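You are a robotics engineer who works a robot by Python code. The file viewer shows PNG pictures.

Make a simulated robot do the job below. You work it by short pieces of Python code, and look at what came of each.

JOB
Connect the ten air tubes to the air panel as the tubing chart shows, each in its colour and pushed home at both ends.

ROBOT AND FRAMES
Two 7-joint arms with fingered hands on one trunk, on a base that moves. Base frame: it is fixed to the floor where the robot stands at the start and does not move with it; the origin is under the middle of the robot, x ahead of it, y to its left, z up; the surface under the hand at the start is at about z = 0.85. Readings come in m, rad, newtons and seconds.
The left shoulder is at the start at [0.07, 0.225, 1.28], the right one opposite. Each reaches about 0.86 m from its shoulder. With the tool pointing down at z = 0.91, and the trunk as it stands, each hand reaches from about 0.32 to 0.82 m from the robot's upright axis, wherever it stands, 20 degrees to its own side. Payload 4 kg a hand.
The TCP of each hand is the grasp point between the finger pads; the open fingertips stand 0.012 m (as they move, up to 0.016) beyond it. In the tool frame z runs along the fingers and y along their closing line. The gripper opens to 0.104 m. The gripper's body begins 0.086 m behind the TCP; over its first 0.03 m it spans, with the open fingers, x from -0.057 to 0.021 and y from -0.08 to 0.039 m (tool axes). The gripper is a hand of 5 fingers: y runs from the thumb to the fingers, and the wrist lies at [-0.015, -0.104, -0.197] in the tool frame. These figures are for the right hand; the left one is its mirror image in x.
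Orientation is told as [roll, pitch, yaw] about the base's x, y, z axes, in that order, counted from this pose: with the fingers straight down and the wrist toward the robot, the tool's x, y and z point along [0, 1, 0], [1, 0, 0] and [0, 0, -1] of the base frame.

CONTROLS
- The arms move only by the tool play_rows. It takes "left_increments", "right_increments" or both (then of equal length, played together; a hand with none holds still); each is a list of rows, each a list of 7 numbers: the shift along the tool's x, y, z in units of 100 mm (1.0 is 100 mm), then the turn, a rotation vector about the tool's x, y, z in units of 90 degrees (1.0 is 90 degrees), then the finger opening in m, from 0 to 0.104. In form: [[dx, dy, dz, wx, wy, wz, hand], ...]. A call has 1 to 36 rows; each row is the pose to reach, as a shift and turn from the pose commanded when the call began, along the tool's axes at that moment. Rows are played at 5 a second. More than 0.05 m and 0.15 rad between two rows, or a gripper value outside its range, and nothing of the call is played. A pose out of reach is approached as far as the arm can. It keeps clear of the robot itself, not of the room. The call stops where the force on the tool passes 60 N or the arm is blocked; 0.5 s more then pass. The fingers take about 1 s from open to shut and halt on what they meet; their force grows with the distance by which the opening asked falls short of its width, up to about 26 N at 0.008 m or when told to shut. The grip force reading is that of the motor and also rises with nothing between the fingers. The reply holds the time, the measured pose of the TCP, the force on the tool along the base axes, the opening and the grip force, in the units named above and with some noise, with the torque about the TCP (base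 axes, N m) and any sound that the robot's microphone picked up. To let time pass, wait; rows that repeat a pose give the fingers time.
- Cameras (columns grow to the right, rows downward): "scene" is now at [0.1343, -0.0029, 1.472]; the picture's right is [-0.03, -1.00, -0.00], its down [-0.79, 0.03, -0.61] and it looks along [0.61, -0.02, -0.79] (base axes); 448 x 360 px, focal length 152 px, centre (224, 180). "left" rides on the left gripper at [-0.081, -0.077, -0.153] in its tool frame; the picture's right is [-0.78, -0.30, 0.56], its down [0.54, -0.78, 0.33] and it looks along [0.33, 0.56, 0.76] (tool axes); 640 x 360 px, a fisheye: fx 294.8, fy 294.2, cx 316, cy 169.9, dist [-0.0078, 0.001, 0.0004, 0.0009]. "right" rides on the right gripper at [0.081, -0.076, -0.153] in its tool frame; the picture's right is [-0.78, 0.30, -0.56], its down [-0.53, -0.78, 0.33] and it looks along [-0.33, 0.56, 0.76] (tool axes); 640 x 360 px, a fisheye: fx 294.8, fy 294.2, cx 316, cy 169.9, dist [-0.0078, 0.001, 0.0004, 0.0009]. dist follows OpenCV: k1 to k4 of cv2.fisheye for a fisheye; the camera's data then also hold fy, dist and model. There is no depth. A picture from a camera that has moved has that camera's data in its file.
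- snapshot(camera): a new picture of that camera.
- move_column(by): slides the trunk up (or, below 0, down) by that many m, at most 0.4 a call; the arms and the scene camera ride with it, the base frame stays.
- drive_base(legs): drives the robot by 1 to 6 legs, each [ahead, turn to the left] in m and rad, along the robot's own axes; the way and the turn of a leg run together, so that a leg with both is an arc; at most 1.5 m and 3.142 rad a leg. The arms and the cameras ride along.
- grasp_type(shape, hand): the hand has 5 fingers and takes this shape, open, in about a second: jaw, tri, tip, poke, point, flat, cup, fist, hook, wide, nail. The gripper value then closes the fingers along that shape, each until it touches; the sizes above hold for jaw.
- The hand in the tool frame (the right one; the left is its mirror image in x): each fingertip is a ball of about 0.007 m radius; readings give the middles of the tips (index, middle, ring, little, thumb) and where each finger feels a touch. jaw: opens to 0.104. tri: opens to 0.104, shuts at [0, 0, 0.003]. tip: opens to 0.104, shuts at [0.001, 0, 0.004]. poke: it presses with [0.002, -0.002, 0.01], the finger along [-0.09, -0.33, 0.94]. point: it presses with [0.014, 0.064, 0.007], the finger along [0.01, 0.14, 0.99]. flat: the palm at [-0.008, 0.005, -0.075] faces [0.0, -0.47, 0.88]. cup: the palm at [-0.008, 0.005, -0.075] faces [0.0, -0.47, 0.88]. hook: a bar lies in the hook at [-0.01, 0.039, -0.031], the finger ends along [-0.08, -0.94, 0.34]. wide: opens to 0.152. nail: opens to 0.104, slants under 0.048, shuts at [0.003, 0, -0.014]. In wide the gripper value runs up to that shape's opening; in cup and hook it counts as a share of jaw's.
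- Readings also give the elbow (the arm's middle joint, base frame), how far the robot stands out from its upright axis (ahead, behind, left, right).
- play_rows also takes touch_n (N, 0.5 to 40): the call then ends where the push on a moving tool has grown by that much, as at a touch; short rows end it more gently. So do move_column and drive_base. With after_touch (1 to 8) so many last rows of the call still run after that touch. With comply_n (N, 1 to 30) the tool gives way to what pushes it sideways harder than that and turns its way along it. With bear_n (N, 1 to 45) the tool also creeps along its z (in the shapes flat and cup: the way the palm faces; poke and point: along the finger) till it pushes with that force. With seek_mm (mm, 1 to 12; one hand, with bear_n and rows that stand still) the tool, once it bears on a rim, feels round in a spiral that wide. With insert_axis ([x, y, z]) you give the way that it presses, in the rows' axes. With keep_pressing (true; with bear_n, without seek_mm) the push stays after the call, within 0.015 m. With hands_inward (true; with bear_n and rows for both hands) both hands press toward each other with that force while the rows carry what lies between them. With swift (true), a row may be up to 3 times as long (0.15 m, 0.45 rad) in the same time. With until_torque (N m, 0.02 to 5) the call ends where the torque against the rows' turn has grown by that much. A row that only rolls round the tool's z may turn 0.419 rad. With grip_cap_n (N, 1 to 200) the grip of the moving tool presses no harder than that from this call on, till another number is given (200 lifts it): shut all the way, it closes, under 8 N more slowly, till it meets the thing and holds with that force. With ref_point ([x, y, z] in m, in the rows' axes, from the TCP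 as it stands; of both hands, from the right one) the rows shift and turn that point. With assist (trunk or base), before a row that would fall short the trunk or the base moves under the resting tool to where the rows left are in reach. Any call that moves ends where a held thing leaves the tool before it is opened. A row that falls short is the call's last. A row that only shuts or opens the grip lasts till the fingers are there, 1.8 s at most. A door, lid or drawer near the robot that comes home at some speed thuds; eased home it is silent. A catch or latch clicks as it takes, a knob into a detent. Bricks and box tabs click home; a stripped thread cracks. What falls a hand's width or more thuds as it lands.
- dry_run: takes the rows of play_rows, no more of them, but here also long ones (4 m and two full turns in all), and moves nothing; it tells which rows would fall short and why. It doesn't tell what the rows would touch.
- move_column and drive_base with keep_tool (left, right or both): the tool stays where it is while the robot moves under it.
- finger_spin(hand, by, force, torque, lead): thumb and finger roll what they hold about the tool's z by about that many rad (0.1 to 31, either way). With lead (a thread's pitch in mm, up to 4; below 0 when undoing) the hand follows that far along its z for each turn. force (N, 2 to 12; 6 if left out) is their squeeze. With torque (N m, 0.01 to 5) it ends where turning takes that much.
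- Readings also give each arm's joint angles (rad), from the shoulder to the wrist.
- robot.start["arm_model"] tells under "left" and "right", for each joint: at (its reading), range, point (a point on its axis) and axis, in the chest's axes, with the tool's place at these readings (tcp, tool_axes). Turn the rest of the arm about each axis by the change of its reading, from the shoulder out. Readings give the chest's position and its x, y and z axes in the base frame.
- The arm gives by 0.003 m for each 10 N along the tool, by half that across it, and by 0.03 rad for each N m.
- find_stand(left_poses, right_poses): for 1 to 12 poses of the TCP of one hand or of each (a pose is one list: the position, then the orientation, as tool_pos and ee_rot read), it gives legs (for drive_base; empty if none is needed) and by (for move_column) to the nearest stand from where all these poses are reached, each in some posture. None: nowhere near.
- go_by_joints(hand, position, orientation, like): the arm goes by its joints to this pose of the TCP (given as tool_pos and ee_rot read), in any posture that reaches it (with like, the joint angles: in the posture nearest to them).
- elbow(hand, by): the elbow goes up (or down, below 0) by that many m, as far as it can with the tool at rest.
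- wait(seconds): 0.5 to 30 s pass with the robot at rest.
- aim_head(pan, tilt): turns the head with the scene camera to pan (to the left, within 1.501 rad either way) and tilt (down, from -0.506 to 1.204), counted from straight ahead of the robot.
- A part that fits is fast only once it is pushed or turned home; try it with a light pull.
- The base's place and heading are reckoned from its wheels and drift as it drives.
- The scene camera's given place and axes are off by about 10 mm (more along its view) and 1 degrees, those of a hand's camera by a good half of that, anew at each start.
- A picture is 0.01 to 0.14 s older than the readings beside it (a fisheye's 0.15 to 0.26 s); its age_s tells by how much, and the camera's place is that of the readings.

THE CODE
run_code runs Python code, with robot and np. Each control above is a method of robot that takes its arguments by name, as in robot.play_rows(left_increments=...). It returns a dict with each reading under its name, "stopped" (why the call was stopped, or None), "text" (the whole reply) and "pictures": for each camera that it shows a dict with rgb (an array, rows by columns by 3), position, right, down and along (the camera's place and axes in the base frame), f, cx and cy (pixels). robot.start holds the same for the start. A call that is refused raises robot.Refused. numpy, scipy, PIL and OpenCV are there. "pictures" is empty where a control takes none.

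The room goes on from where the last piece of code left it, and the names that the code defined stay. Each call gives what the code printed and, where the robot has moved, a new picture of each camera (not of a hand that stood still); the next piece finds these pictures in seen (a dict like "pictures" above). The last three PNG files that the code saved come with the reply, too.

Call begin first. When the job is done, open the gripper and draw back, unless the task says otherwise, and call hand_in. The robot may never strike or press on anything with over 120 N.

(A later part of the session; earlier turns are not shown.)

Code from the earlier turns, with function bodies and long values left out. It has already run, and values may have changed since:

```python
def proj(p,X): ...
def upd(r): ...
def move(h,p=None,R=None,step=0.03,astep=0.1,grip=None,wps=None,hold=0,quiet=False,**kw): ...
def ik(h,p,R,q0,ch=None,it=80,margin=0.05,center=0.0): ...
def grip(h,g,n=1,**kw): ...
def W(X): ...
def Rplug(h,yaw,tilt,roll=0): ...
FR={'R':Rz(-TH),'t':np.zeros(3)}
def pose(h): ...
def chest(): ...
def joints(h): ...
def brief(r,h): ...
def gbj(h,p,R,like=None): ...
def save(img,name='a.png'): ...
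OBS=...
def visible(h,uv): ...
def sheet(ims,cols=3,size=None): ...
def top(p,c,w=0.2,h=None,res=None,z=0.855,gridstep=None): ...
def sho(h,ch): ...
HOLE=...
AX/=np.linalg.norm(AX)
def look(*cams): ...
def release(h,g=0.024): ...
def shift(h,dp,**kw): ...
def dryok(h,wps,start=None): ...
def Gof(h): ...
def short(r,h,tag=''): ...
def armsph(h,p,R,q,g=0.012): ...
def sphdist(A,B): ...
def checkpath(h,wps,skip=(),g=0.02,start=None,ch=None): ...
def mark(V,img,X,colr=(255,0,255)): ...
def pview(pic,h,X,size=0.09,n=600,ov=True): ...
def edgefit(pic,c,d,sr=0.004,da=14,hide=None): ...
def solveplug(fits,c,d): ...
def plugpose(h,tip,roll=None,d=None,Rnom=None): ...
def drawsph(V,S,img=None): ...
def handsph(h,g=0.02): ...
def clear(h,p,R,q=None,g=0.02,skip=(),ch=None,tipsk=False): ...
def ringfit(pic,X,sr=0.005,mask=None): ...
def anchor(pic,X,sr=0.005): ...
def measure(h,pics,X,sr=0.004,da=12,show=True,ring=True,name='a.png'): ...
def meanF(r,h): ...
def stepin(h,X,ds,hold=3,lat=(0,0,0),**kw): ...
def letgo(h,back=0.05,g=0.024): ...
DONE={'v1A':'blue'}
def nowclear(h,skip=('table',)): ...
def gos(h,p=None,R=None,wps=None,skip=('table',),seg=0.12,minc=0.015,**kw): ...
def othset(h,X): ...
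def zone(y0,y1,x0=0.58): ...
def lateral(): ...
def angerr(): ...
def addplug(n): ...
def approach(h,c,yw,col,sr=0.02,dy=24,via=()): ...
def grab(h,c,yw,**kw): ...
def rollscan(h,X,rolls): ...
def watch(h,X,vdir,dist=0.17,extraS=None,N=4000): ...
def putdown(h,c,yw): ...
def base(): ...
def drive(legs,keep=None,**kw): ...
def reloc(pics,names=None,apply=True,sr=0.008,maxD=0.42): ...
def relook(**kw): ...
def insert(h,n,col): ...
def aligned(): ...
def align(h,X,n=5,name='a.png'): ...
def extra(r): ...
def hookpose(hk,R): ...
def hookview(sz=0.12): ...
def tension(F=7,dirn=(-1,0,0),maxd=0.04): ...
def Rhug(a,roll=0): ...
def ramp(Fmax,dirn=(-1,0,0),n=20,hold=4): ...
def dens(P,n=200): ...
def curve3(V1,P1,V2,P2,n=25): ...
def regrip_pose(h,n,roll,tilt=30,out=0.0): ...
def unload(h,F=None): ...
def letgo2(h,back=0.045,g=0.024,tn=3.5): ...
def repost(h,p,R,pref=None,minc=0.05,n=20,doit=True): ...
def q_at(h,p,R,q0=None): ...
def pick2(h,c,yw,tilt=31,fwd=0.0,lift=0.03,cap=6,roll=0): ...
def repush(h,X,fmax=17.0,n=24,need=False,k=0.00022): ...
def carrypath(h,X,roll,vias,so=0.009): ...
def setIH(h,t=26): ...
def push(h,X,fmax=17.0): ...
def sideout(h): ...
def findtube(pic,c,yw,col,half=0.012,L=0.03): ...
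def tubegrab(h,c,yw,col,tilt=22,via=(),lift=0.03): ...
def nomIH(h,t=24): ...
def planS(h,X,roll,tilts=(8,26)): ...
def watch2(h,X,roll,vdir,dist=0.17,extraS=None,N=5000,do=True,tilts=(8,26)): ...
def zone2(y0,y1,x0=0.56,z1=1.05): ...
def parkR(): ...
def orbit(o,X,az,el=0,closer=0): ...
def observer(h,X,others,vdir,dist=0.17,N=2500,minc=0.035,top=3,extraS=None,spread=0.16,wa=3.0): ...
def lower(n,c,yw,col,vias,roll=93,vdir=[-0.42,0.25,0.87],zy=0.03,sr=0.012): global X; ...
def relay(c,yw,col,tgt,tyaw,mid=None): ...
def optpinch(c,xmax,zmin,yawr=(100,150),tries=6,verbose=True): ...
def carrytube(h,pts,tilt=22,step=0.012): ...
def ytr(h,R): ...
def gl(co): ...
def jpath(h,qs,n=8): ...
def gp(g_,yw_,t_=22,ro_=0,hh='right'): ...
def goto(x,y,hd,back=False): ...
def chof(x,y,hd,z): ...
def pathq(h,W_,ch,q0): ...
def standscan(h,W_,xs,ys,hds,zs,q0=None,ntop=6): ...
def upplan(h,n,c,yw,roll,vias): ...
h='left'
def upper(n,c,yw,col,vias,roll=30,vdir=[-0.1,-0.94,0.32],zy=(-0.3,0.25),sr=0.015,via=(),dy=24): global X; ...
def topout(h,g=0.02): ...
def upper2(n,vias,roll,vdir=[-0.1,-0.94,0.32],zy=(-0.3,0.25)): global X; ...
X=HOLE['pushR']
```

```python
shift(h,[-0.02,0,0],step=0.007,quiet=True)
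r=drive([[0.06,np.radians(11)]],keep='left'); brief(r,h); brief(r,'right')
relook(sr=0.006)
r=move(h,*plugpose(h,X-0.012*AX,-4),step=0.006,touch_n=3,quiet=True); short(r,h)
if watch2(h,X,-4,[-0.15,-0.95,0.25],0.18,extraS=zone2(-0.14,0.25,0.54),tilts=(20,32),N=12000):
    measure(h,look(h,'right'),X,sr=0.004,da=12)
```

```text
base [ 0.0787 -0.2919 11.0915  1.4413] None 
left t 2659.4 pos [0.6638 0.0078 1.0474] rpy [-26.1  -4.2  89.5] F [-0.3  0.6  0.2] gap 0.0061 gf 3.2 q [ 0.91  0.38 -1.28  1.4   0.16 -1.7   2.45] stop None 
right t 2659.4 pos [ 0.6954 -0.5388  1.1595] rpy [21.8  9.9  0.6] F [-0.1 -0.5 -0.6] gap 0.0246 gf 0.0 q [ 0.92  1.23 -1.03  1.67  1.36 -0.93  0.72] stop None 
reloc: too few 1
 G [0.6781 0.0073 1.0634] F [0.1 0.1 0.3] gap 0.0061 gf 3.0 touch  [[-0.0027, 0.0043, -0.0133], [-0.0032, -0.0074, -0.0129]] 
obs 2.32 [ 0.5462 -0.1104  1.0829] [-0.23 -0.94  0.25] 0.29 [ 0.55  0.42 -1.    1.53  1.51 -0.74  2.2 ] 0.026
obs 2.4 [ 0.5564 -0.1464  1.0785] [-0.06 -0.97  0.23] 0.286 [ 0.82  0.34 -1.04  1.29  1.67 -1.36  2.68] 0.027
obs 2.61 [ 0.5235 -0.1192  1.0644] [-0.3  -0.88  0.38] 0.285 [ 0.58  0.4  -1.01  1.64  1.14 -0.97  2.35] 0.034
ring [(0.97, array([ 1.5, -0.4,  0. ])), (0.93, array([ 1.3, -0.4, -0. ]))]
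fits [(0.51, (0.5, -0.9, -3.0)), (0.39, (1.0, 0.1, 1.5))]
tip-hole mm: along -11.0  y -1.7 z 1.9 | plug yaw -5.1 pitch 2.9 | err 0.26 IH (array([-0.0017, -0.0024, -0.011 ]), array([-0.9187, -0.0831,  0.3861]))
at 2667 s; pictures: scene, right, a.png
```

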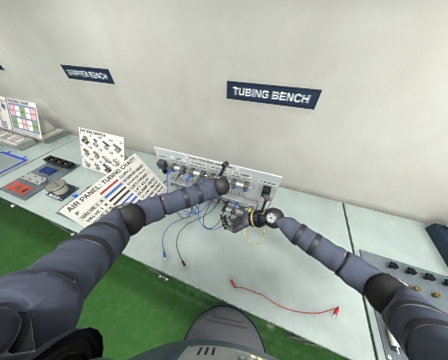

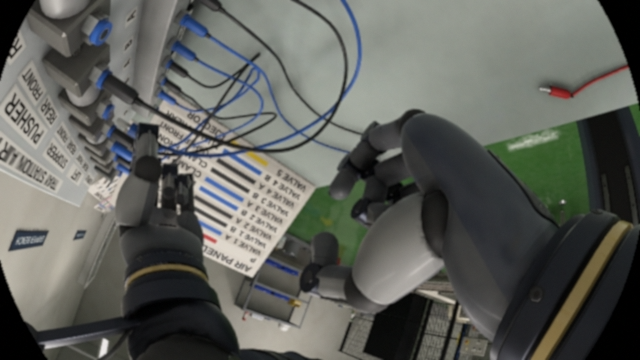

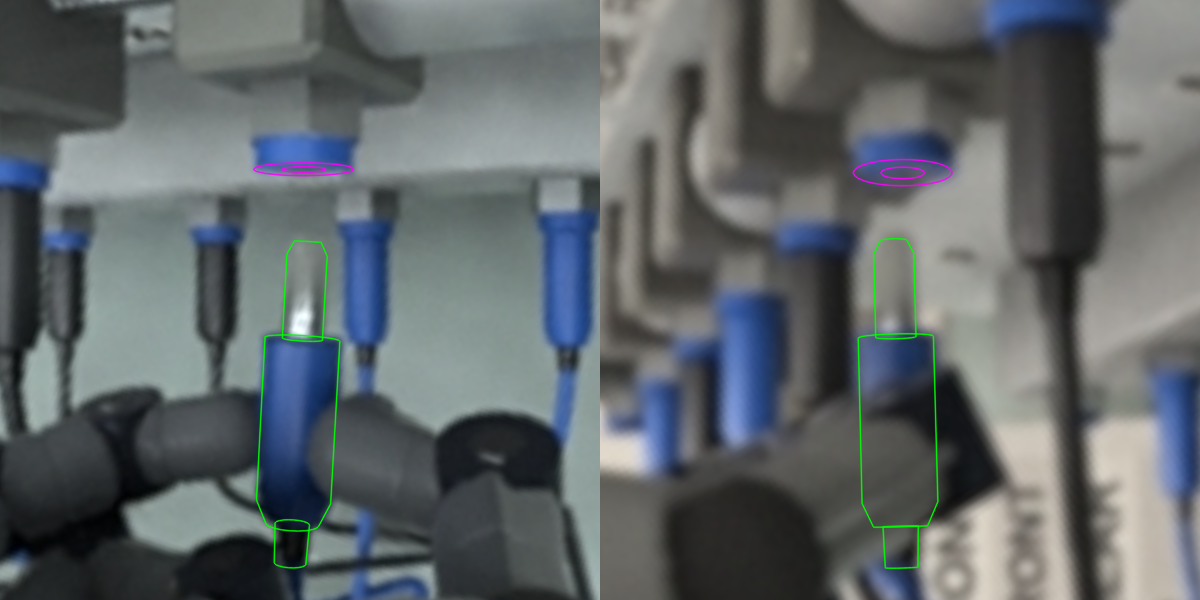

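```python
print(align(h,X)); print(clear(h,pose(h)[0]+0.019*AX,pose(h)[1],g=0.006,tipsk=True))
```

```text
ring [(0.81, array([ 1.3, -0.4, -0.2])), (0.94, array([ 1.6, -0.5, -0.2]))]
fits [(0.51, (-0.4, 1.8, 0.3)), (0.35, (0.1, 0.7, 0.9))]
tip-hole mm: along -6.3  y 0.6 z -0.1 | plug yaw -0.3 pitch 0.9 | err 0.33 IH (array([-0.0016, -0.0004, -0.0108]), array([-0.9245, -0.0868,  0.3712]))
True
(0.017, 'p_pushF', 15)
at 2669 s; pictures: scene, left, a.png
```

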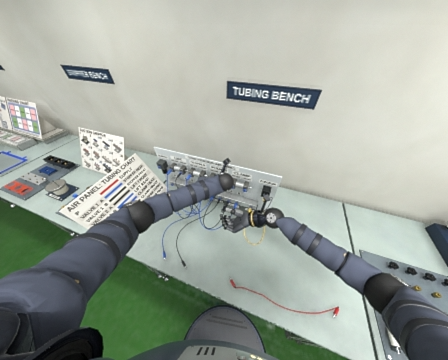

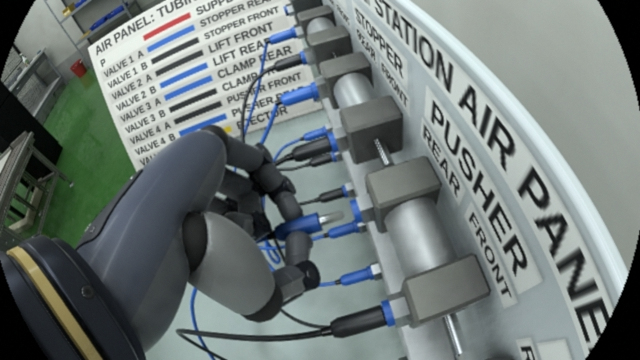

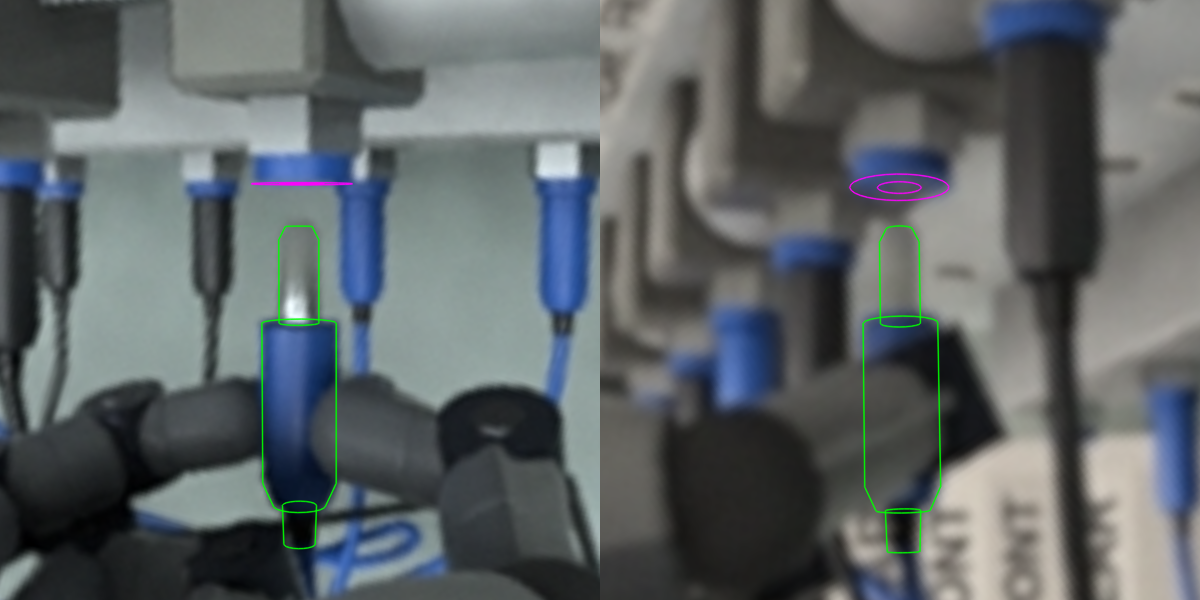

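```python
if insert(h,'pushR','blue'):
    p_,R_=pose(h); W_=[(p_-R_[:,2]*0.05-0.004*AX,R_)]; print(dryok(h,W_),checkpath(h,W_,g=0.018),joints(h).round(2))
    if dryok(h,W_)[0]: print(topout(h,0.018))
    else: print(unload(h))
```

```text
-1.8:-0.1 0.6:0.3 2.0:0.5 2.4:1.6 3.5:2.9 4.9:3.7 in  [[-0.0038, 0.0025, -0.0127], [-0.0047, -0.0074, -0.0108]]
0.0:4.1(1.8) 2.8:2.9(2.4) 2.9:4.6(1.7) 3.3:6.5(1.1) 4.2:7.5(1.0) 5.8:7.5(0.6) 7.3:9.0(0.4) 6.5:10.8(0.5) 9.1:11.4(0.5) 11.1:9.7(0.3)[heard: snap] 11.0:10.4(1.1) 11.1:12.2(0.6) 11.2:16.1(1.3) 13.6:17.2(0.6) F [-17.2  -0.1  -0.5] gf 26.2 None  [[-0.0008, 0.0048, -0.0094], [-0.003, -0.0062, -0.0108]]
HOME pushR
(True, 'every row is in reach') ((0.013, 'p_pushR', 0), 0.0, array([ 0.96,  0.25, -1.14,  1.26,  0.14, -1.81,  2.32])) [ 0.99  0.18 -1.24  1.02  0.18 -1.64  2.38]
[0.13   0.9655 0.02  ]
letgo G [ 0.6818 -0.0012  1.1092] F [ 0.6  0.6 -0.9] gap 0.0184 gf 0.1 touch None 
True
at 2699 s; pictures: scene, left, b.png
```

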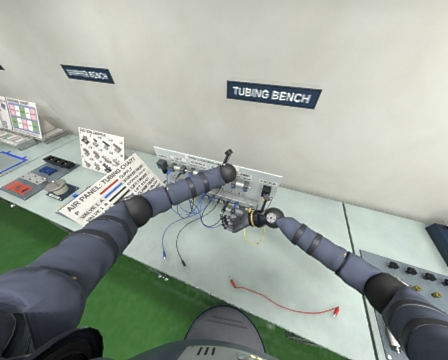

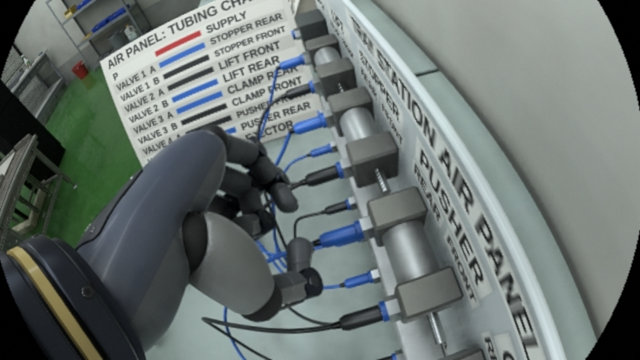

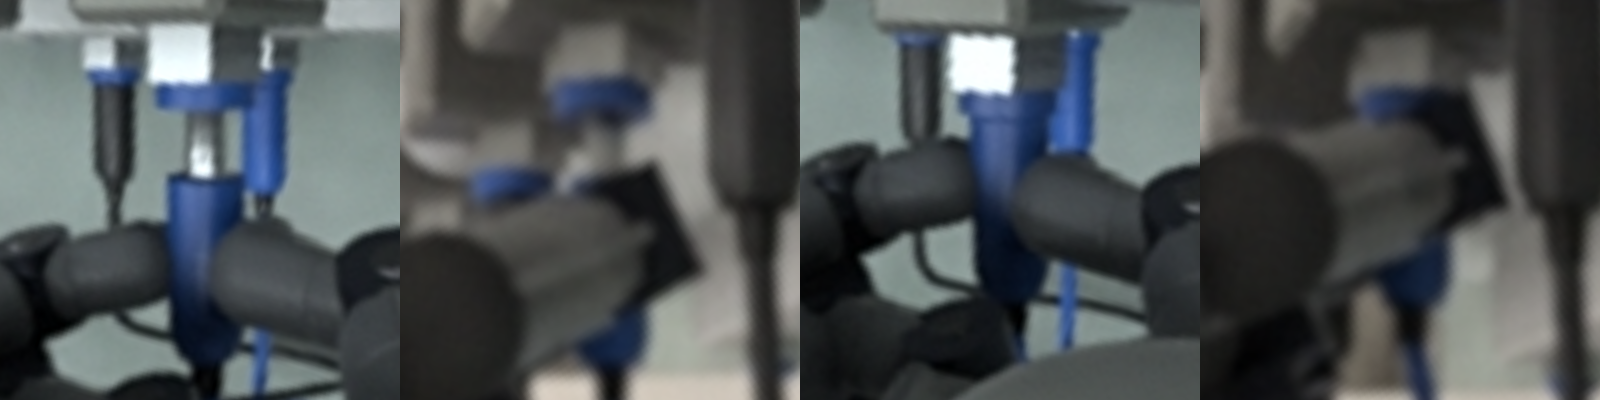

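```python
pr,Rr_=pose('right'); r=gos('right',wps=[(pr+[-0.02,-0.08,0.07],Rr_),gp([0.58,-0.60,1.17],85,22,10)],seg=0.3); brief(r,'right')
pl,Rl=pose('left'); r=gos('left',wps=[(pl+[-0.04,0.0,0.025],Rplug('left',-15,30,12)),(np.array([0.50,0.0,1.16]),Rplug('left',-70,30,25))],seg=0.3,touch_n=4); brief(r,'left')
pics=look('left','right'); save(top(pics[0],[0.52,0.0],0.8,0.55,0.0008,gridstep=0.05),'c.png')
```

```text
right t 2706.7 pos [ 0.5761 -0.5967  1.1568] rpy [22.1 10.  -4.9] F [-0.6  0.5  0. ] gap 0.0246 gf 0.1 q [ 0.65  1.69 -1.03  2.05  1.38 -0.62  0.91] stop None 
left t 2715.9 pos [0.4995 0.0001 1.1602] rpy [-30.3  25.   20.3] F [0.4 0.4 0.2] gap 0.0184 gf 0.0 q [ 0.83  1.13 -0.97  2.01  1.31 -1.12  1.21] stop None
at 2716 s; pictures: scene, right, left, c.png
```

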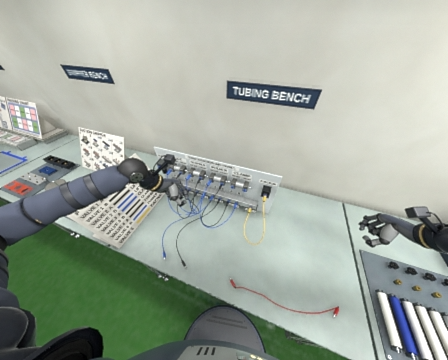

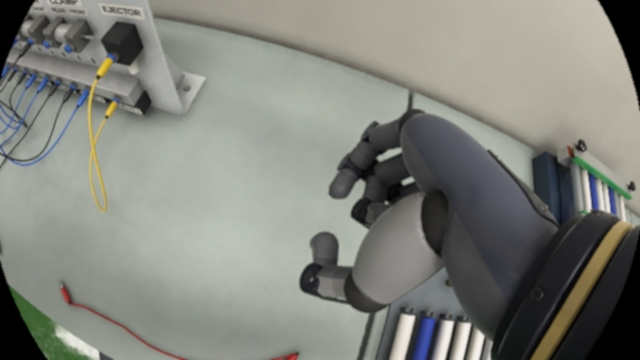

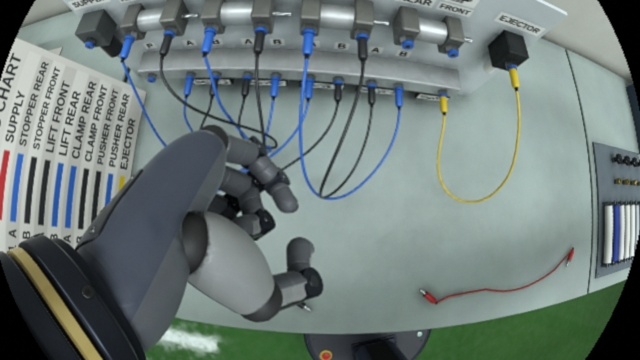

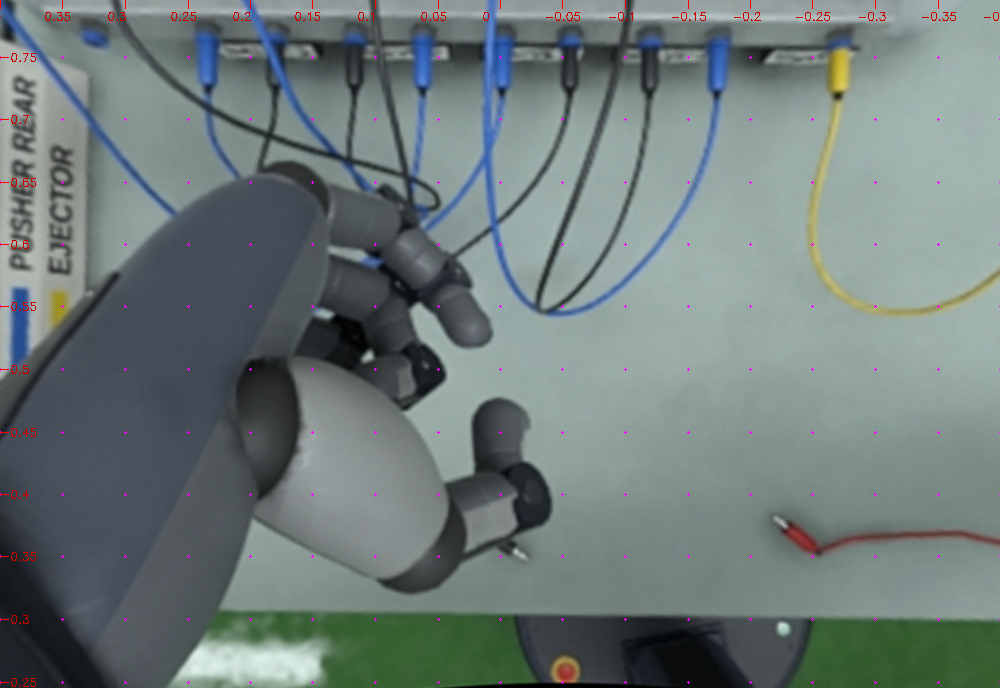

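```python
OBS['v4l']=([0.535,-0.15,0.875],[0.68,0.01,0.97]); OBS['v4u']=([0.58,-0.065,0.97],[0.68,0.008,1.05])
V3Bv=[([0.37,-0.09,0.92],-105,0),([0.45,-0.20,0.97],-65,10),([0.54,-0.21,1.06],-25,25),([0.63,-0.19,1.065],-8,30)]
W_=upplan(h,'clampF',(0.36,0.0),-125,30,V3Bv)
res=standscan(h,W_,[-0.06,0,0.06],[-0.15,-0.25,-0.35],[-15,0,12],[1.38,1.44])
V3Av=[([0.37,0.0,0.93],-110,0),([0.44,-0.10,1.0],-65,10),([0.54,-0.125,1.08],-25,5),([0.63,-0.12,1.075],-8,-3)]
W_=upplan(h,'clampR',(0.36,0.11),-135,-4,V3Av)
res=standscan(h,W_,[-0.06,0,0.06],[-0.15,-0.25,-0.35],[-15,0,12],[1.44])
```

```text
0.33 (0, -0.35, -15, 1.44) [-0.43  0.85  0.12  1.13  2.02 -1.08 -1.18] [ 0.51  0.03  0.22  1.4  -0.26 -1.52  1.83]
0.32 (0, -0.35, 0, 1.44) [ 0.12  0.9  -0.5   1.05  2.03 -1.04 -1.12] [ 0.7  -0.04 -0.16  1.08 -0.15 -1.43  2.  ]
0.29 (-0.06, -0.35, 0, 1.38) [ 0.31  0.94 -0.58  1.08  2.   -1.1  -0.96] [ 1.01  0.02 -0.37  0.76  0.07 -1.38  2.08]
0.27 (-0.06, -0.35, 0, 1.44) [ 0.36  0.77 -0.52  0.79  1.92 -1.15 -1.14] [ 0.99 -0.05 -0.23  0.57 -0.08 -1.19  2.05]
0.25 (0, -0.35, 12, 1.38) [ 0.43  0.84 -0.73  1.16  1.89 -1.12 -0.91] [ 0.95 -0.15 -0.49  0.85  0.06 -1.43  2.1 ]
0.23 (0.06, -0.35, 12, 1.44) [ 0.26  0.84 -0.68  1.12  1.93 -1.05 -1.07] [ 0.65 -0.17 -0.36  1.15 -0.15 -1.46  2.02]
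0.19 (0.06, -0.35, 0, 1.44) [ 0.27  0.89 -0.49  0.57  2.   -1.43 -1.53] [ 0.49 -0.09 -0.21  1.3  -0.78 -1.5   1.88]
0.16 (0, -0.25, 0, 1.44) [ 0.27  0.85 -0.57  0.89  1.97 -1.21 -1.25] [ 0.82 -0.24 -0.34  0.71 -0.76 -1.46  2.17]
0.14 (0.06, -0.25, 0, 1.44) [ 0.04  0.98 -0.55  1.12  2.09 -1.09 -1.27] [ 0.56 -0.25 -0.3   1.13 -0.88 -1.56  2.03]
0.13 (-0.06, -0.25, -15, 1.44) [ 0.06  0.93 -0.34  0.75  2.12 -1.24 -1.35] [ 0.82 -0.03 -0.08  0.76 -0.8  -1.43  2.11]
-0.66 (0.06, -0.15, -15, 1.44) [ 0.52  1.32 -1.79  1.48  0.25  0.56  1.13] [ 0.51 -0.27 -0.13  1.2  -1.03 -1.65  2.08]
at 2716 s; pictures: none, as the robot has not moved
```

```python
r=drive([[-0.10,0]]); r=goto(0.02,-0.35,0); upd(robot.aim_head(pan=0.3,tilt=0.8))
print(nowclear('left'),nowclear('right'))
W_=[(np.array([0.58,-0.17,1.12]),Rplug('left',-35,38,10))]; print(dryok(h,W_),checkpath(h,W_)); r=gos(h,wps=W_,seg=0.3)
def relook2(**kw):
    global reloc
    pics=look('left','right'); M=[]
    for p_ in pics:
        for n in HOLE:
            if n in DONE: continue
            X_=HOLE[n]
            if np.linalg.norm(X_-p_['position'])>0.42 or not visible(p_['cam'],proj(p_,X_)): continue
            Y,mx=ringfit(p_,X_,kw.get('sr',0.012)); print(p_['cam'],n,round(mx,2),((Y-X_)*1000).round(1))
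relook2()
```

```text
base [-0.0185 -0.3113 11.1532  1.4417] None 
base [ 0.0202 -0.3489  1.0586  1.4409] None 
(0.127, 'v4u', 2) (0.262, 'conv', 2)
(True, 'every row is in reach') ((0.094, 'v4u', 10), 0.0, array([ 0.62,  0.73, -0.93,  2.01,  0.24, -1.42,  2.2 ]))
left clampF 0.95 [1.1 3.7 1. ]
at 2729 s; pictures: scene, right, left
```

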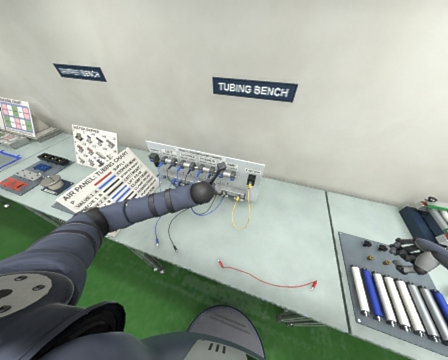

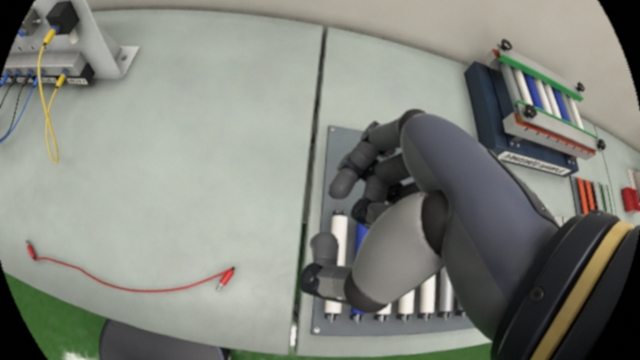

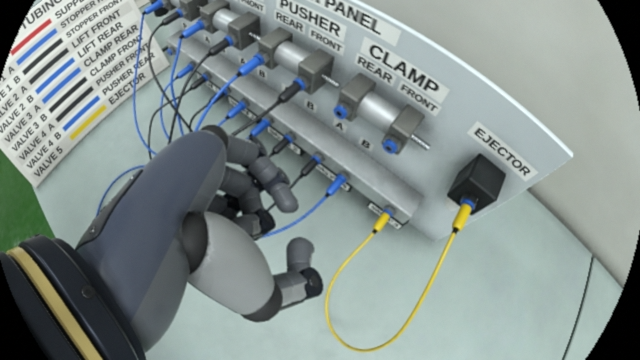

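```python
def reloc1(cam,names,sr=0.012):
    p_=look(cam); D=[]
    for n in names:
        X_=HOLE[n]; Y,mx=ringfit(p_,X_,sr); v=Y-p_['position']; Y=p_['position']+v*(X_[2]-p_['position'][2])/v[2]; print(n,round(mx,2),((Y-X_)*1000).round(1))
        if mx>0.86: D.append(Y-X_)
    if D: FR['t']=FR['t']-np.mean(D,0)
reloc1('left',['clampR','clampF']); reloc1('left',['clampR','clampF'],0.005)
c_,yw_=approach(h,(0.36,0.0),-125,'black',sr=0.02,via=[(np.array([0.46,-0.08,1.12]),Rplug('left',-75,30,10)),(np.array([0.39,0.03,1.0]),Rplug('left',-120,30,0))])
```

```text
clampR 0.91 [1.4 3.8 0. ]
clampF 0.95 [1.9 3.8 0. ]
clampR 0.93 [-0.1  0.3  0. ]
clampF 0.96 [0.  0.2 0. ]
plug black [0.3608 0.0034 0.856 ] -123.3 ncc 0.9
left t 2737.0 pos [0.3836 0.0351 0.888 ] rpy [-30.1   0.1 -35.2] F [-1.2 -0.  -0.8] gap 0.0184 gf 0.2 q [ 0.36  1.06 -1.1   1.08  2.51 -0.86 -1.32] stop None
at 2737 s; pictures: scene, left, a.png
```

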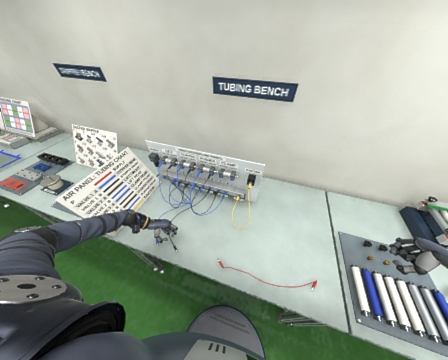

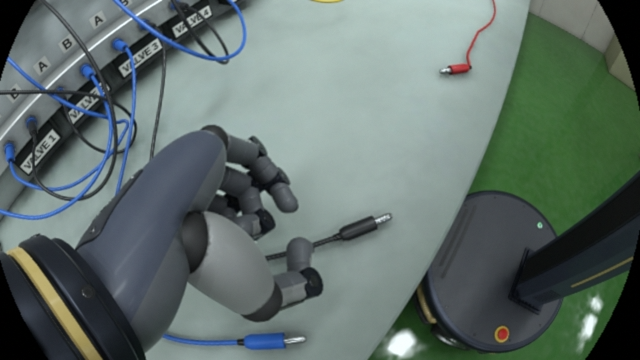

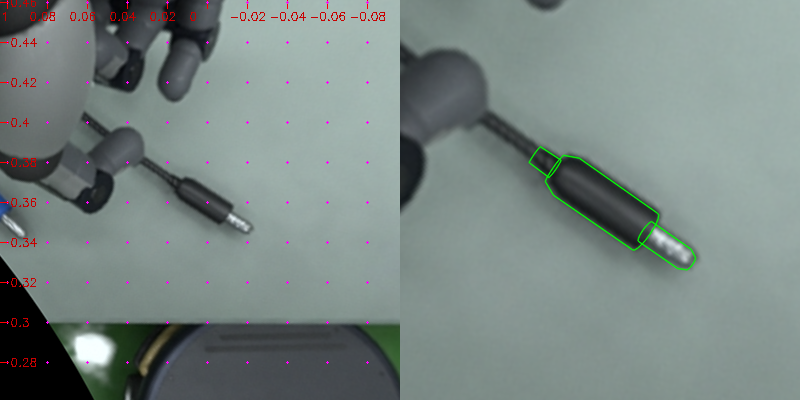

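```python
grip(h,0.024,2); X=HOLE['clampF']; nomIH(h,26)
V3Bv=[([0.37,-0.09,0.90],-105,0),([0.44,-0.21,0.93],-70,5),([0.49,-0.22,1.07],-35,20),([0.63,-0.19,1.075],-8,30)]
Rg=Rplug(h,yw_,32); pg=c_-Rg@Gof(h)
W_=[(pg-[0,0,0.004],Rg)]+carrypath(h,X,30,V3Bv)+[plugpose(h,X+0.02*AX,30)]; ok,t=dryok(h,W_); cp=checkpath(h,W_[:-1],('table',),g=0.006); print(t,cp)
if ok and cp[0][0]>0.012 and pick2(h,c_,yw_,tilt=32,cap=5):
    setIH(h,26); r=gos(h,wps=carrypath(h,X,30,V3Bv)[:3],step=0.02,astep=0.1,seg=0.3); short(r,h)
    pics=look('left','right'); save(sheet(pics,1),'b.png')
```

```text
every row is in reach ((0.033, 'c_clampF', 1), 0.194, array([ 0.59, -0.32,  0.22,  1.29,  2.63,  1.44, -1.47]))
down G [0.3622 0.0024 0.858 ] F [ 0.1 -0.6  1.5] gap 0.0243 gf 0.1 touch  [[0.0033, 0.0229, -0.0081], [0.0021, -0.0229, -0.0074]] STOP stopped in row 5 (left hand): the force on the tool changed by as much
shut G [0.3605 0.002  0.8584] F [ 0.  -0.   3.3] gap 0.006 gf 5.1 touch  [[-0.0019, 0.0057, -0.0125], [-0.002, -0.0089, -0.0132]] 
8mm G [0.3612 0.0026 0.865 ] F [ 0.1 -0.2 -1.1] gap 0.0054 gf 3.0 touch  [[-0.0046, 0.0043, -0.013], [-0.0017, -0.0067, -0.0147]] 
lift G [0.3601 0.0016 0.8882] F [-0.6  0.4 -0.8] gap 0.0055 gf 3.0 touch  [[-0.0044, 0.0045, -0.0129], [-0.0017, -0.0078, -0.0138]] 
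ik warn 0.0522 [ 0.96  0.84 -2.04  1.87  2.81  0.86 -0.6 ]
left t 2750.1 pos [ 0.4291 -0.1778  0.915 ] rpy [-26.3   4.3  16.9] F [-0.   0.8 -0.7] gap 0.0056 gf 3.2 q [ 1.27  0.65 -2.53  1.85  2.85  0.88 -0.17] stop None left hand out of reach, approached as far as the arm can: row 4 (row 4: joint 5 at its end (1 is at the shoulder); short by 0.011 m and 0.052 rad)
ik warn 0.1594 [ 1.42  0.7  -2.42  2.11  2.81  1.06 -0.18]
left t 2751.2 pos [ 0.4301 -0.1781  0.917 ] rpy [-26.3   5.   17.4] F [ 1.   0.4 -0.7] gap 0.0056 gf 2.9 q [ 1.29  0.64 -2.56  1.86  2.86  0.88 -0.15] stop None left hand out of reach, approached as far as the arm can: row 1 (row 1: joint 3, 5 at its end (1 is at the shoulder); short by 0.018 m and 0.087 rad)
ik warn 0.2787 [ 0.67  0.84 -1.23  2.35  2.81  1.6  -0.67]
left t 2751.7 pos [ 0.4285 -0.1777  0.9189] rpy [-26.3   5.   17.4] F [-0.9 -0.2  0.4] gap 0.0056 gf 2.7 q [ 1.29  0.64 -2.56  1.86  2.86  0.88 -0.15] stop None left hand out of reach, approached as far as the arm can: row 1 (row 1: joint 3, 5 at its end (1 is at the shoulder); short by 0.018 m and 0.087 rad)
 G [ 0.4284 -0.1736  0.9325] F [-0.9 -0.2  0.4] gap 0.0056 gf 2.7 touch  [[-0.0036, 0.0034, -0.0131], [-0.002, -0.0084, -0.0137]]
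at 2752 s; pictures: scene, left, b.png
```

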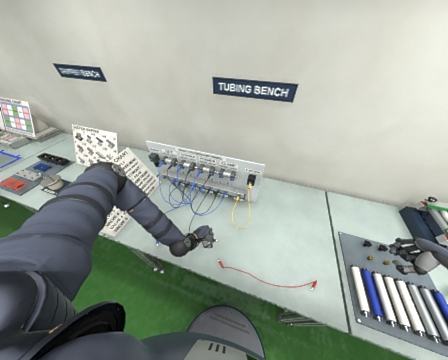

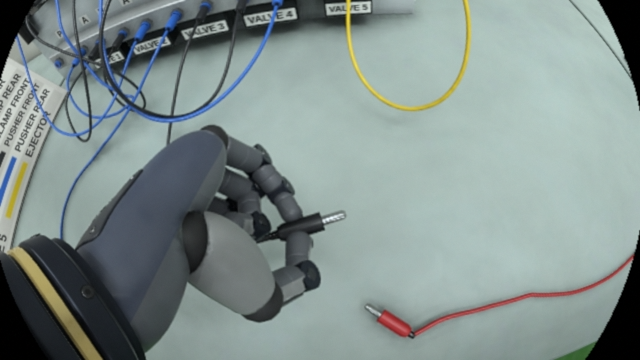

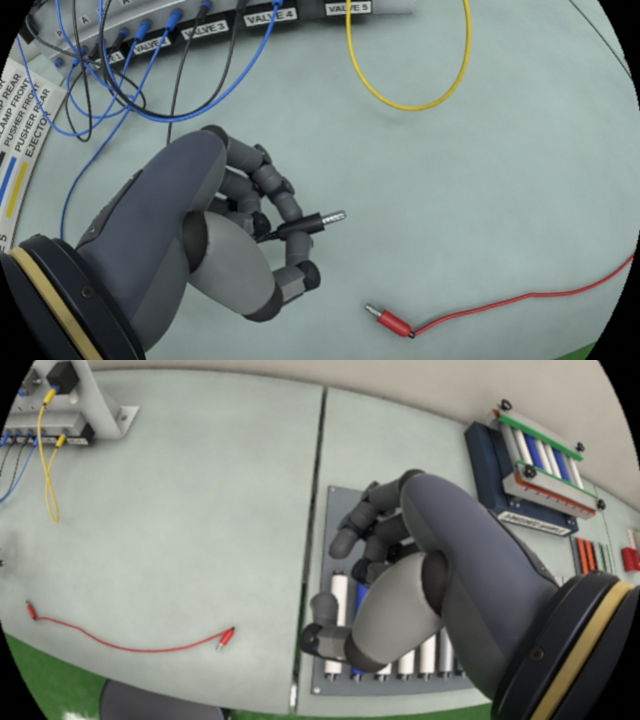

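```python
p_,R_=pose(h); R2=Rplug(h,-80,26,0); W_=[(np.array([0.43,-0.155,0.89])-R2@Gof(h),R2),(np.array([0.43,-0.155,0.862])-R2@Gof(h),R2)]; print(dryok(h,W_),checkpath(h,W_,('table',),g=0.006))
if dryok(h,W_)[0]:
    r=move(h,*W_[0],step=0.012,quiet=True); r=move(h,W_[1][0]-[0,0,0.004],R2,step=0.004,touch_n=2,quiet=True); short(r,h); release(h); r=shift(h,[0,0.01,0.05],step=0.01); 
save(look(h),'b.png')
```

```text
(True, 'every row is in reach') ((0.06, 'v4l', 4), 0.0, array([ 0.88,  0.76, -2.16,  1.56,  2.54,  0.67, -0.31]))
 G [ 0.4303 -0.1544  0.8572] F [-1.1 -0.   0.2] gap 0.0056 gf 2.6 touch  [[-0.0027, 0.0028, -0.0124], [-0.0029, -0.0084, -0.0128]] 
left t 2758.6 pos [ 0.4291 -0.1491  0.895 ] rpy [-26.    0.1  10.2] F [ 0.   0.2 -0.5] gap 0.0238 gf 0.0 q [ 0.99  0.87 -2.18  1.75  2.64  0.69 -0.44] stop None
at 2759 s; pictures: scene, left, b.png
```

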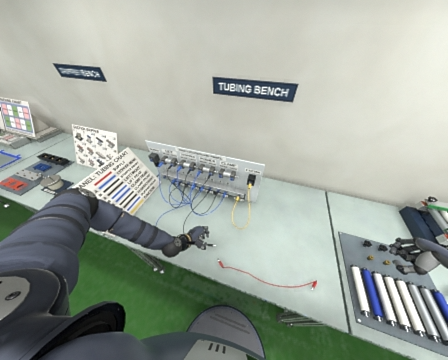

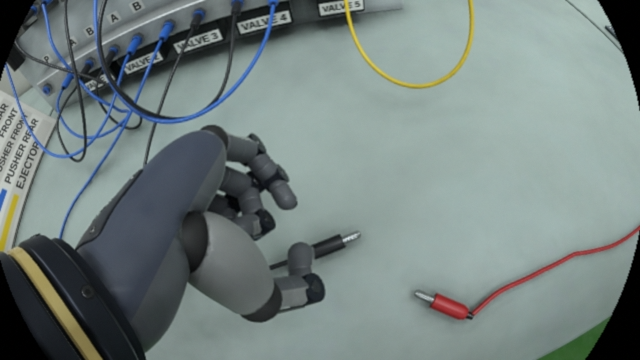

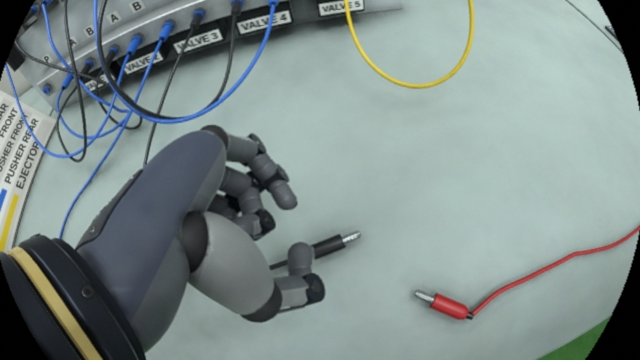

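```python
W_=[(np.array([0.42,-0.10,1.12]),Rplug(h,-110,40,10))]; print(dryok(h,W_),checkpath(h,W_))
if dryok(h,W_)[0]: r=gos(h,wps=W_,seg=0.3); brief(r,h)
repost(h,np.array([0.45,-0.12,1.15]),Rplug(h,-80,30,10),pref=[0.8,0.9,-1.0,2.0,0.9,-1.1,1.5],doit=False)
```

```text
(True, 'every row is in reach') ((0.057, 'v4l', 3), 0.0255, array([ 1.6 ,  1.36, -2.16,  1.94,  2.22, -0.51, -0.1 ]))
ik warn 0.0255 [ 1.6   1.36 -2.16  1.94  2.22 -0.51 -0.1 ]
left t 2761.6 pos [ 0.418 -0.099  1.12 ] rpy [-40.  10. -20.] F [-0.8 -0.4 -0.1] gap 0.0238 gf 0.0 q [ 1.8   1.34 -2.37  1.95  2.31 -0.48 -0.15] stop None 
[ 0.67  1.36 -1.    2.26  0.97 -0.81  1.36] ((0.129, 'v4u', 7), array([ 0.4007, -0.1383,  1.1198]), array([ 0.45  , -0.0993,  1.15  ]))
[ 0.56  1.34 -0.87  2.26  0.98 -0.84  1.34] ((0.129, 'v4u', 7), array([ 0.3998, -0.1433,  1.1198]), array([ 0.45  , -0.0993,  1.15  ]))
[ 0.5   1.33 -0.8   2.26  0.98 -0.86  1.32] ((0.129, 'v4u', 7), array([ 0.3994, -0.146 ,  1.1198]), array([ 0.45  , -0.0993,  1.15  ]))
[ 0.33  1.28 -0.6   2.26  0.98 -0.92  1.27] ((0.129, 'v4u', 7), array([ 0.3976, -0.1574,  1.1198]), array([ 0.45  , -0.0993,  1.15  ]))
at 2762 s; pictures: scene, left
```

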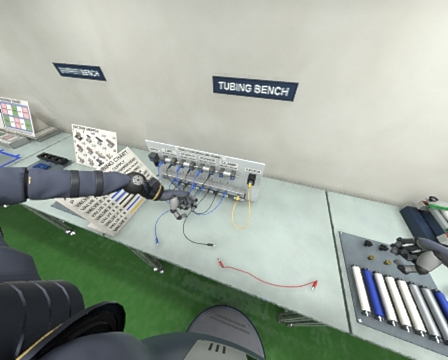

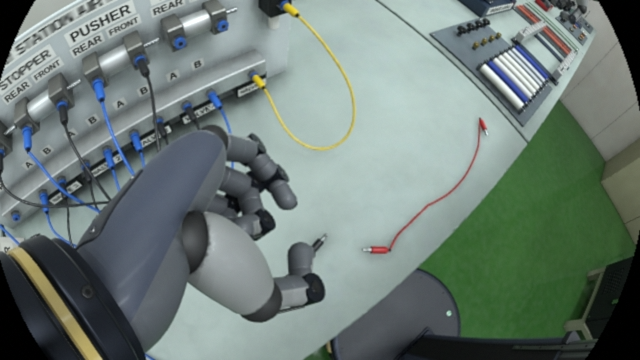

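```python
r=gbj(h,np.array([0.45,-0.12,1.15]),Rplug(h,-80,30,10),[0.56,1.34,-0.87,2.26,0.98,-0.84,1.34])
V3Bv=[([0.45,-0.21,0.93],-68,5),([0.49,-0.22,1.07],-35,20),([0.63,-0.19,1.075],-8,30)]
W_=upplan(h,'clampF',(0.43,-0.155),-80,30,V3Bv)
o=pathq(h,[pose(h)]+W_,chest(),joints(h)); print(np.array([np.r_[q_,e_] for q_,e_ in o]).round(2))
res=standscan(h,W_,[-0.04,0.02],[-0.15,-0.25,-0.35],[-12,0,12],[1.38,1.44])
```

```text
left t 2764.6 pos [ 0.449  -0.1195  1.1502] rpy [-30.3  10.1  10.1] F [ 0.5 -0.1  0.1] gap 0.0238 gf 0.0 q [ 0.52  1.34 -0.84  2.25  0.97 -0.84  1.33] stop None 
[[ 0.48  1.33 -0.8   2.25  0.97 -0.84  1.33  0.  ]
 [ 0.33  1.28 -0.85  2.19  0.71 -0.69  1.4   0.  ]
 [ 0.19  1.19 -0.87  2.07  0.45 -0.57  1.47  0.  ]
 [ 0.06  1.06 -0.84  1.9   0.24 -0.45  1.5   0.  ]
 [-0.04  0.9  -0.78  1.7   0.06 -0.3   1.5   0.  ]
 [-0.02  0.7  -0.79  1.5   0.   -0.24  1.44  0.  ]
 [-0.05  0.69 -0.72  1.7   0.02 -0.51  1.46  0.  ]
 [-0.05  0.66 -0.67  1.85  0.03 -0.78  1.49  0.  ]
 [-0.03  0.55 -0.56  2.05  0.07 -1.19  1.63  0.  ]
 [ 0.09  0.39 -0.48  2.17  0.08 -1.63  1.77  0.  ]
 [ 0.23  0.25 -0.4   1.95  0.06 -1.67  1.87  0.  ]
 [ 0.4   0.13 -0.33  1.69  0.02 -1.67  1.99  0.  ]
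 [ 0.51  0.07 -0.31  1.45 -0.06 -1.59  2.08  0.  ]
 [ 0.58  0.05 -0.3   1.33 -0.06 -1.54  2.07  0.  ]
 [ 0.67  0.03 -0.29  1.18 -0.05 -1.47  2.06  0.  ]]
0.31 (-0.04, -0.25, -12, 1.44) [-0.04  0.83 -0.79  1.72 -0.22 -0.51  1.87] [ 0.75  0.03 -0.18  1.01 -0.14 -1.44  2.18]
0.26 (-0.04, -0.35, 0, 1.38) [ 0.23  1.01 -0.95  1.77  0.25 -0.41  1.52] [ 0.94  0.09 -0.46  0.93  0.15 -1.46  2.13]
0.25 (-0.04, -0.35, -12, 1.38) [-0.16  1.19 -0.7   1.86 -0.22 -0.37  2.1 ] [ 0.78  0.4  -0.41  1.24  0.28 -1.57  2.23]
0.25 (0.02, -0.25, -12, 1.44) [-0.19  0.87 -0.79  1.84 -0.44 -0.56  2.05] [ 0.55  0.   -0.15  1.35 -0.21 -1.58  2.15]
0.24 (0.02, -0.25, 0, 1.44) [ 0.04  0.74 -0.93  1.76 -0.19 -0.54  1.69] [ 0.7  -0.16 -0.31  1.07 -0.21 -1.47  2.18]
0.24 (-0.04, -0.15, -12, 1.44) [ 0.08  0.61 -0.89  1.69 -0.26 -0.7   1.81] [ 0.89 -0.16 -0.18  0.73 -0.29 -1.35  2.32]
at 2765 s; pictures: scene, left
```

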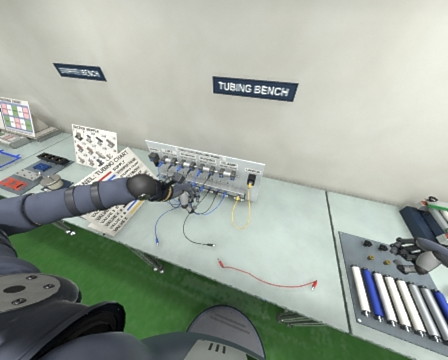

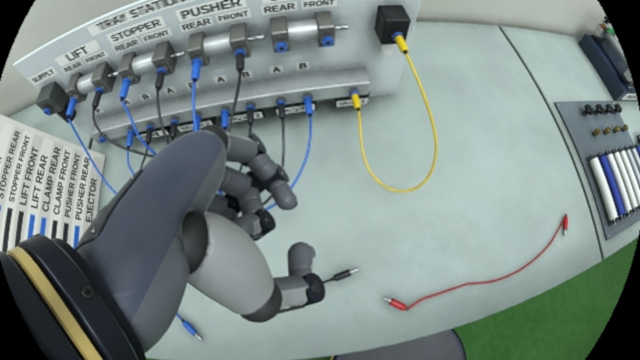

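```python
r=drive([[-0.04,0]]); r=upd(robot.move_column(by=1.385-chest()[0][2])); print(nowclear('left'),nowclear('right'))
c_,yw_=approach(h,(0.43,-0.155),-80,'black',sr=0.015)
Rg=Rplug(h,yw_,32); pg=c_-Rg@Gof(h); nomIH(h,26)
W_=[(pg-[0,0,0.004],Rg)]+carrypath(h,X,30,V3Bv)+[plugpose(h,X+0.02*AX,30)]; ok,t=dryok(h,W_); cp=checkpath(h,W_[:-1],('table',),g=0.006); print(t,cp)
if ok and cp[0][0]>0.012 and cp[1]<0.01 and cp[2][5]<0 and pick2(h,c_,yw_,tilt=32,cap=5):
    setIH(h,26); r=gos(h,wps=carrypath(h,X,30,V3Bv)[:2],step=0.02,astep=0.1,seg=0.3); brief(r,h)
    pics=look('left','right'); save(sheet(pics,1),'b.png')
```

```text
base [-0.0261 -0.353   1.035   1.4387] None 
(0.142, 'v4u', 3) (0.21, 'conv', 2)
plug black [ 0.429  -0.1577  0.856 ] -77.6 ncc 0.917
left t 2770.1 pos [ 0.4227 -0.1149  0.8904] rpy [-30.1  -0.1  10.2] F [-0.1 -0.2  0.7] gap 0.0238 gf 0.0 q [ 0.13  0.98 -0.86  1.79  0.24 -0.41  1.45] stop None 
every row is in reach ((0.033, 'c_clampF', 1), 0.0, array([ 0.81,  0.09, -0.39,  1.16,  0.09, -1.59,  2.09]))
down G [ 0.4293 -0.1583  0.8584] F [0.8 0.  0.1] gap 0.0236 gf 0.1 touch  [[0.0027, 0.0215, -0.0079], -] STOP stopped in row 5 (left hand): the force on the tool changed by as much
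shut G [ 0.429  -0.1591  0.8571] F [-0.5  0.4  2.8] gap 0.006 gf 5.1 touch  [[-0.0033, 0.0048, -0.0123], [-0.0017, -0.0082, -0.0128]] 
8mm G [ 0.4285 -0.1582  0.8638] F [-1.6 -0.2 -0.3] gap 0.0054 gf 3.3 touch  [[-0.0032, 0.0041, -0.0129], [-0.002, -0.0065, -0.0139]] 
lift G [ 0.4291 -0.161   0.8882] F [-0.6  0.1  0.1] gap 0.0054 gf 3.4 touch  [[-0.0023, 0.0041, -0.0128], [-0.002, -0.0067, -0.0135]] 
left t 2781.2 pos [ 0.4689 -0.2073  1.0597] rpy [-26.2  19.9  55. ] F [-0.2  1.4 -0.6] gap 0.005 gf 3.3 q [ 0.41  0.5  -0.62  2.12  0.31 -1.77  1.91] stop None
at 2782 s; pictures: scene, right, left, a.png, b.png
```

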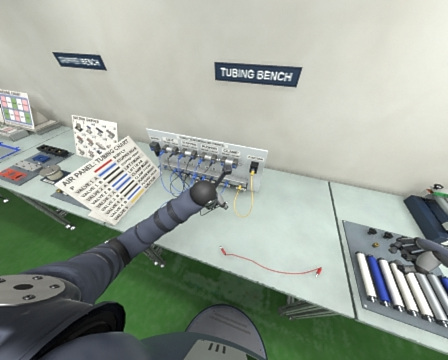

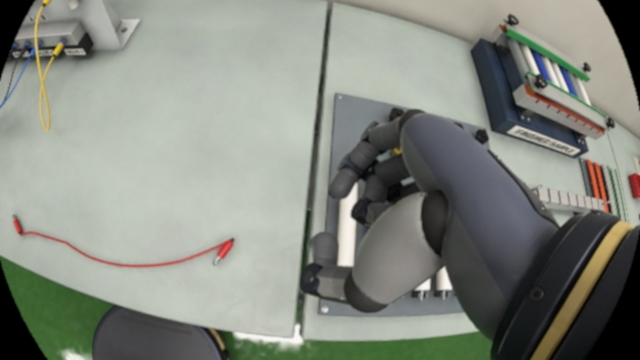

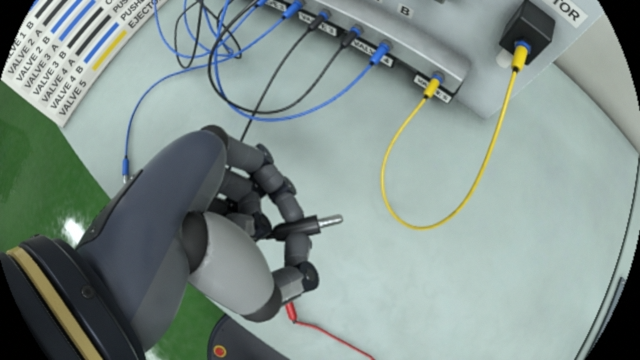

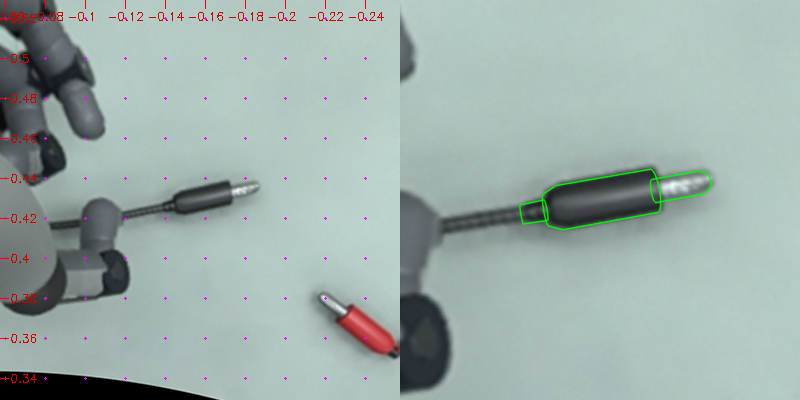

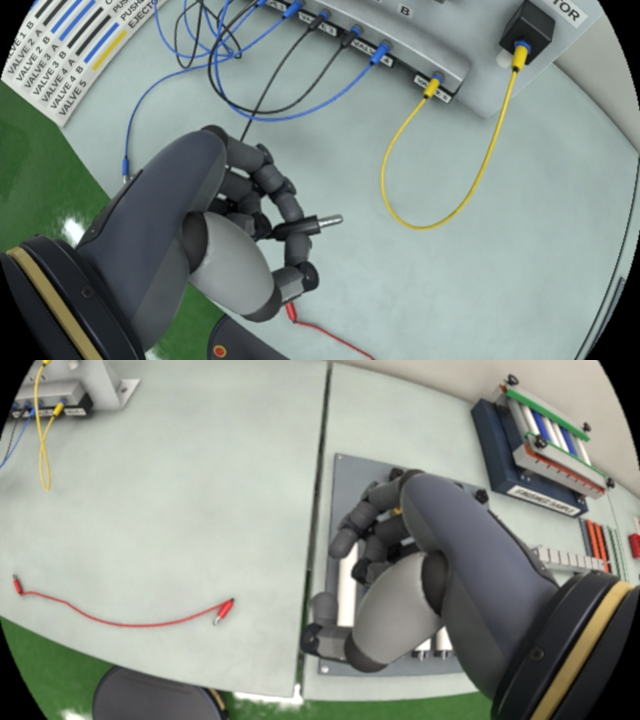

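```python
upper2('clampF',V3Bv[2:],30,zy=(-0.2,0.25))
```

```text
G [ 0.6028 -0.1838  1.0756] F [-0.4 -0.5 -0.1] gap 0.005 gf 2.7 touch  [[-0.0032, 0.0032, -0.0126], [-0.0023, -0.0082, -0.0133]] 
 G [ 0.6754 -0.1765  1.0629] F [-0.1  0.5  0.3] gap 0.005 gf 3.0 touch  [[-0.0036, 0.0029, -0.0132], [-0.0022, -0.0077, -0.0131]] 
obs 1.98 [ 0.6211 -0.357   0.991 ] [-0.14 -0.91  0.4 ] 0.259 [ 0.95  0.21 -0.92  0.78  1.35 -1.09  0.9 ] 0.047
obs 2.02 [ 0.6733 -0.3434  0.9947] [-0.14 -0.9   0.4 ] 0.265 [ 0.89  0.21 -0.91  0.84  1.2  -0.76  1.1 ] 0.029
obs 2.04 [ 0.6264 -0.3509  0.9958] [-0.1  -0.95  0.3 ] 0.289 [ 0.85  0.28 -0.89  0.98  1.28 -1.    1.53] 0.037
ring [(0.97, array([-1.5, -0.8, -0.1])), (0.95, array([0., 0., 0.]))]
fits [(0.61, (2.9, -0.3, -4.2)), (0.46, (3.1, 0.1, -0.3))]
tip-hole mm: along -9.3  y -0.1 z 2.2 | plug yaw -3.7 pitch 3.0 | err 0.07 IH (array([-0.0035, -0.0015, -0.01  ]), array([-0.8979, -0.0837,  0.4321]))
at 2793 s; pictures: scene, right, left, a.png
```

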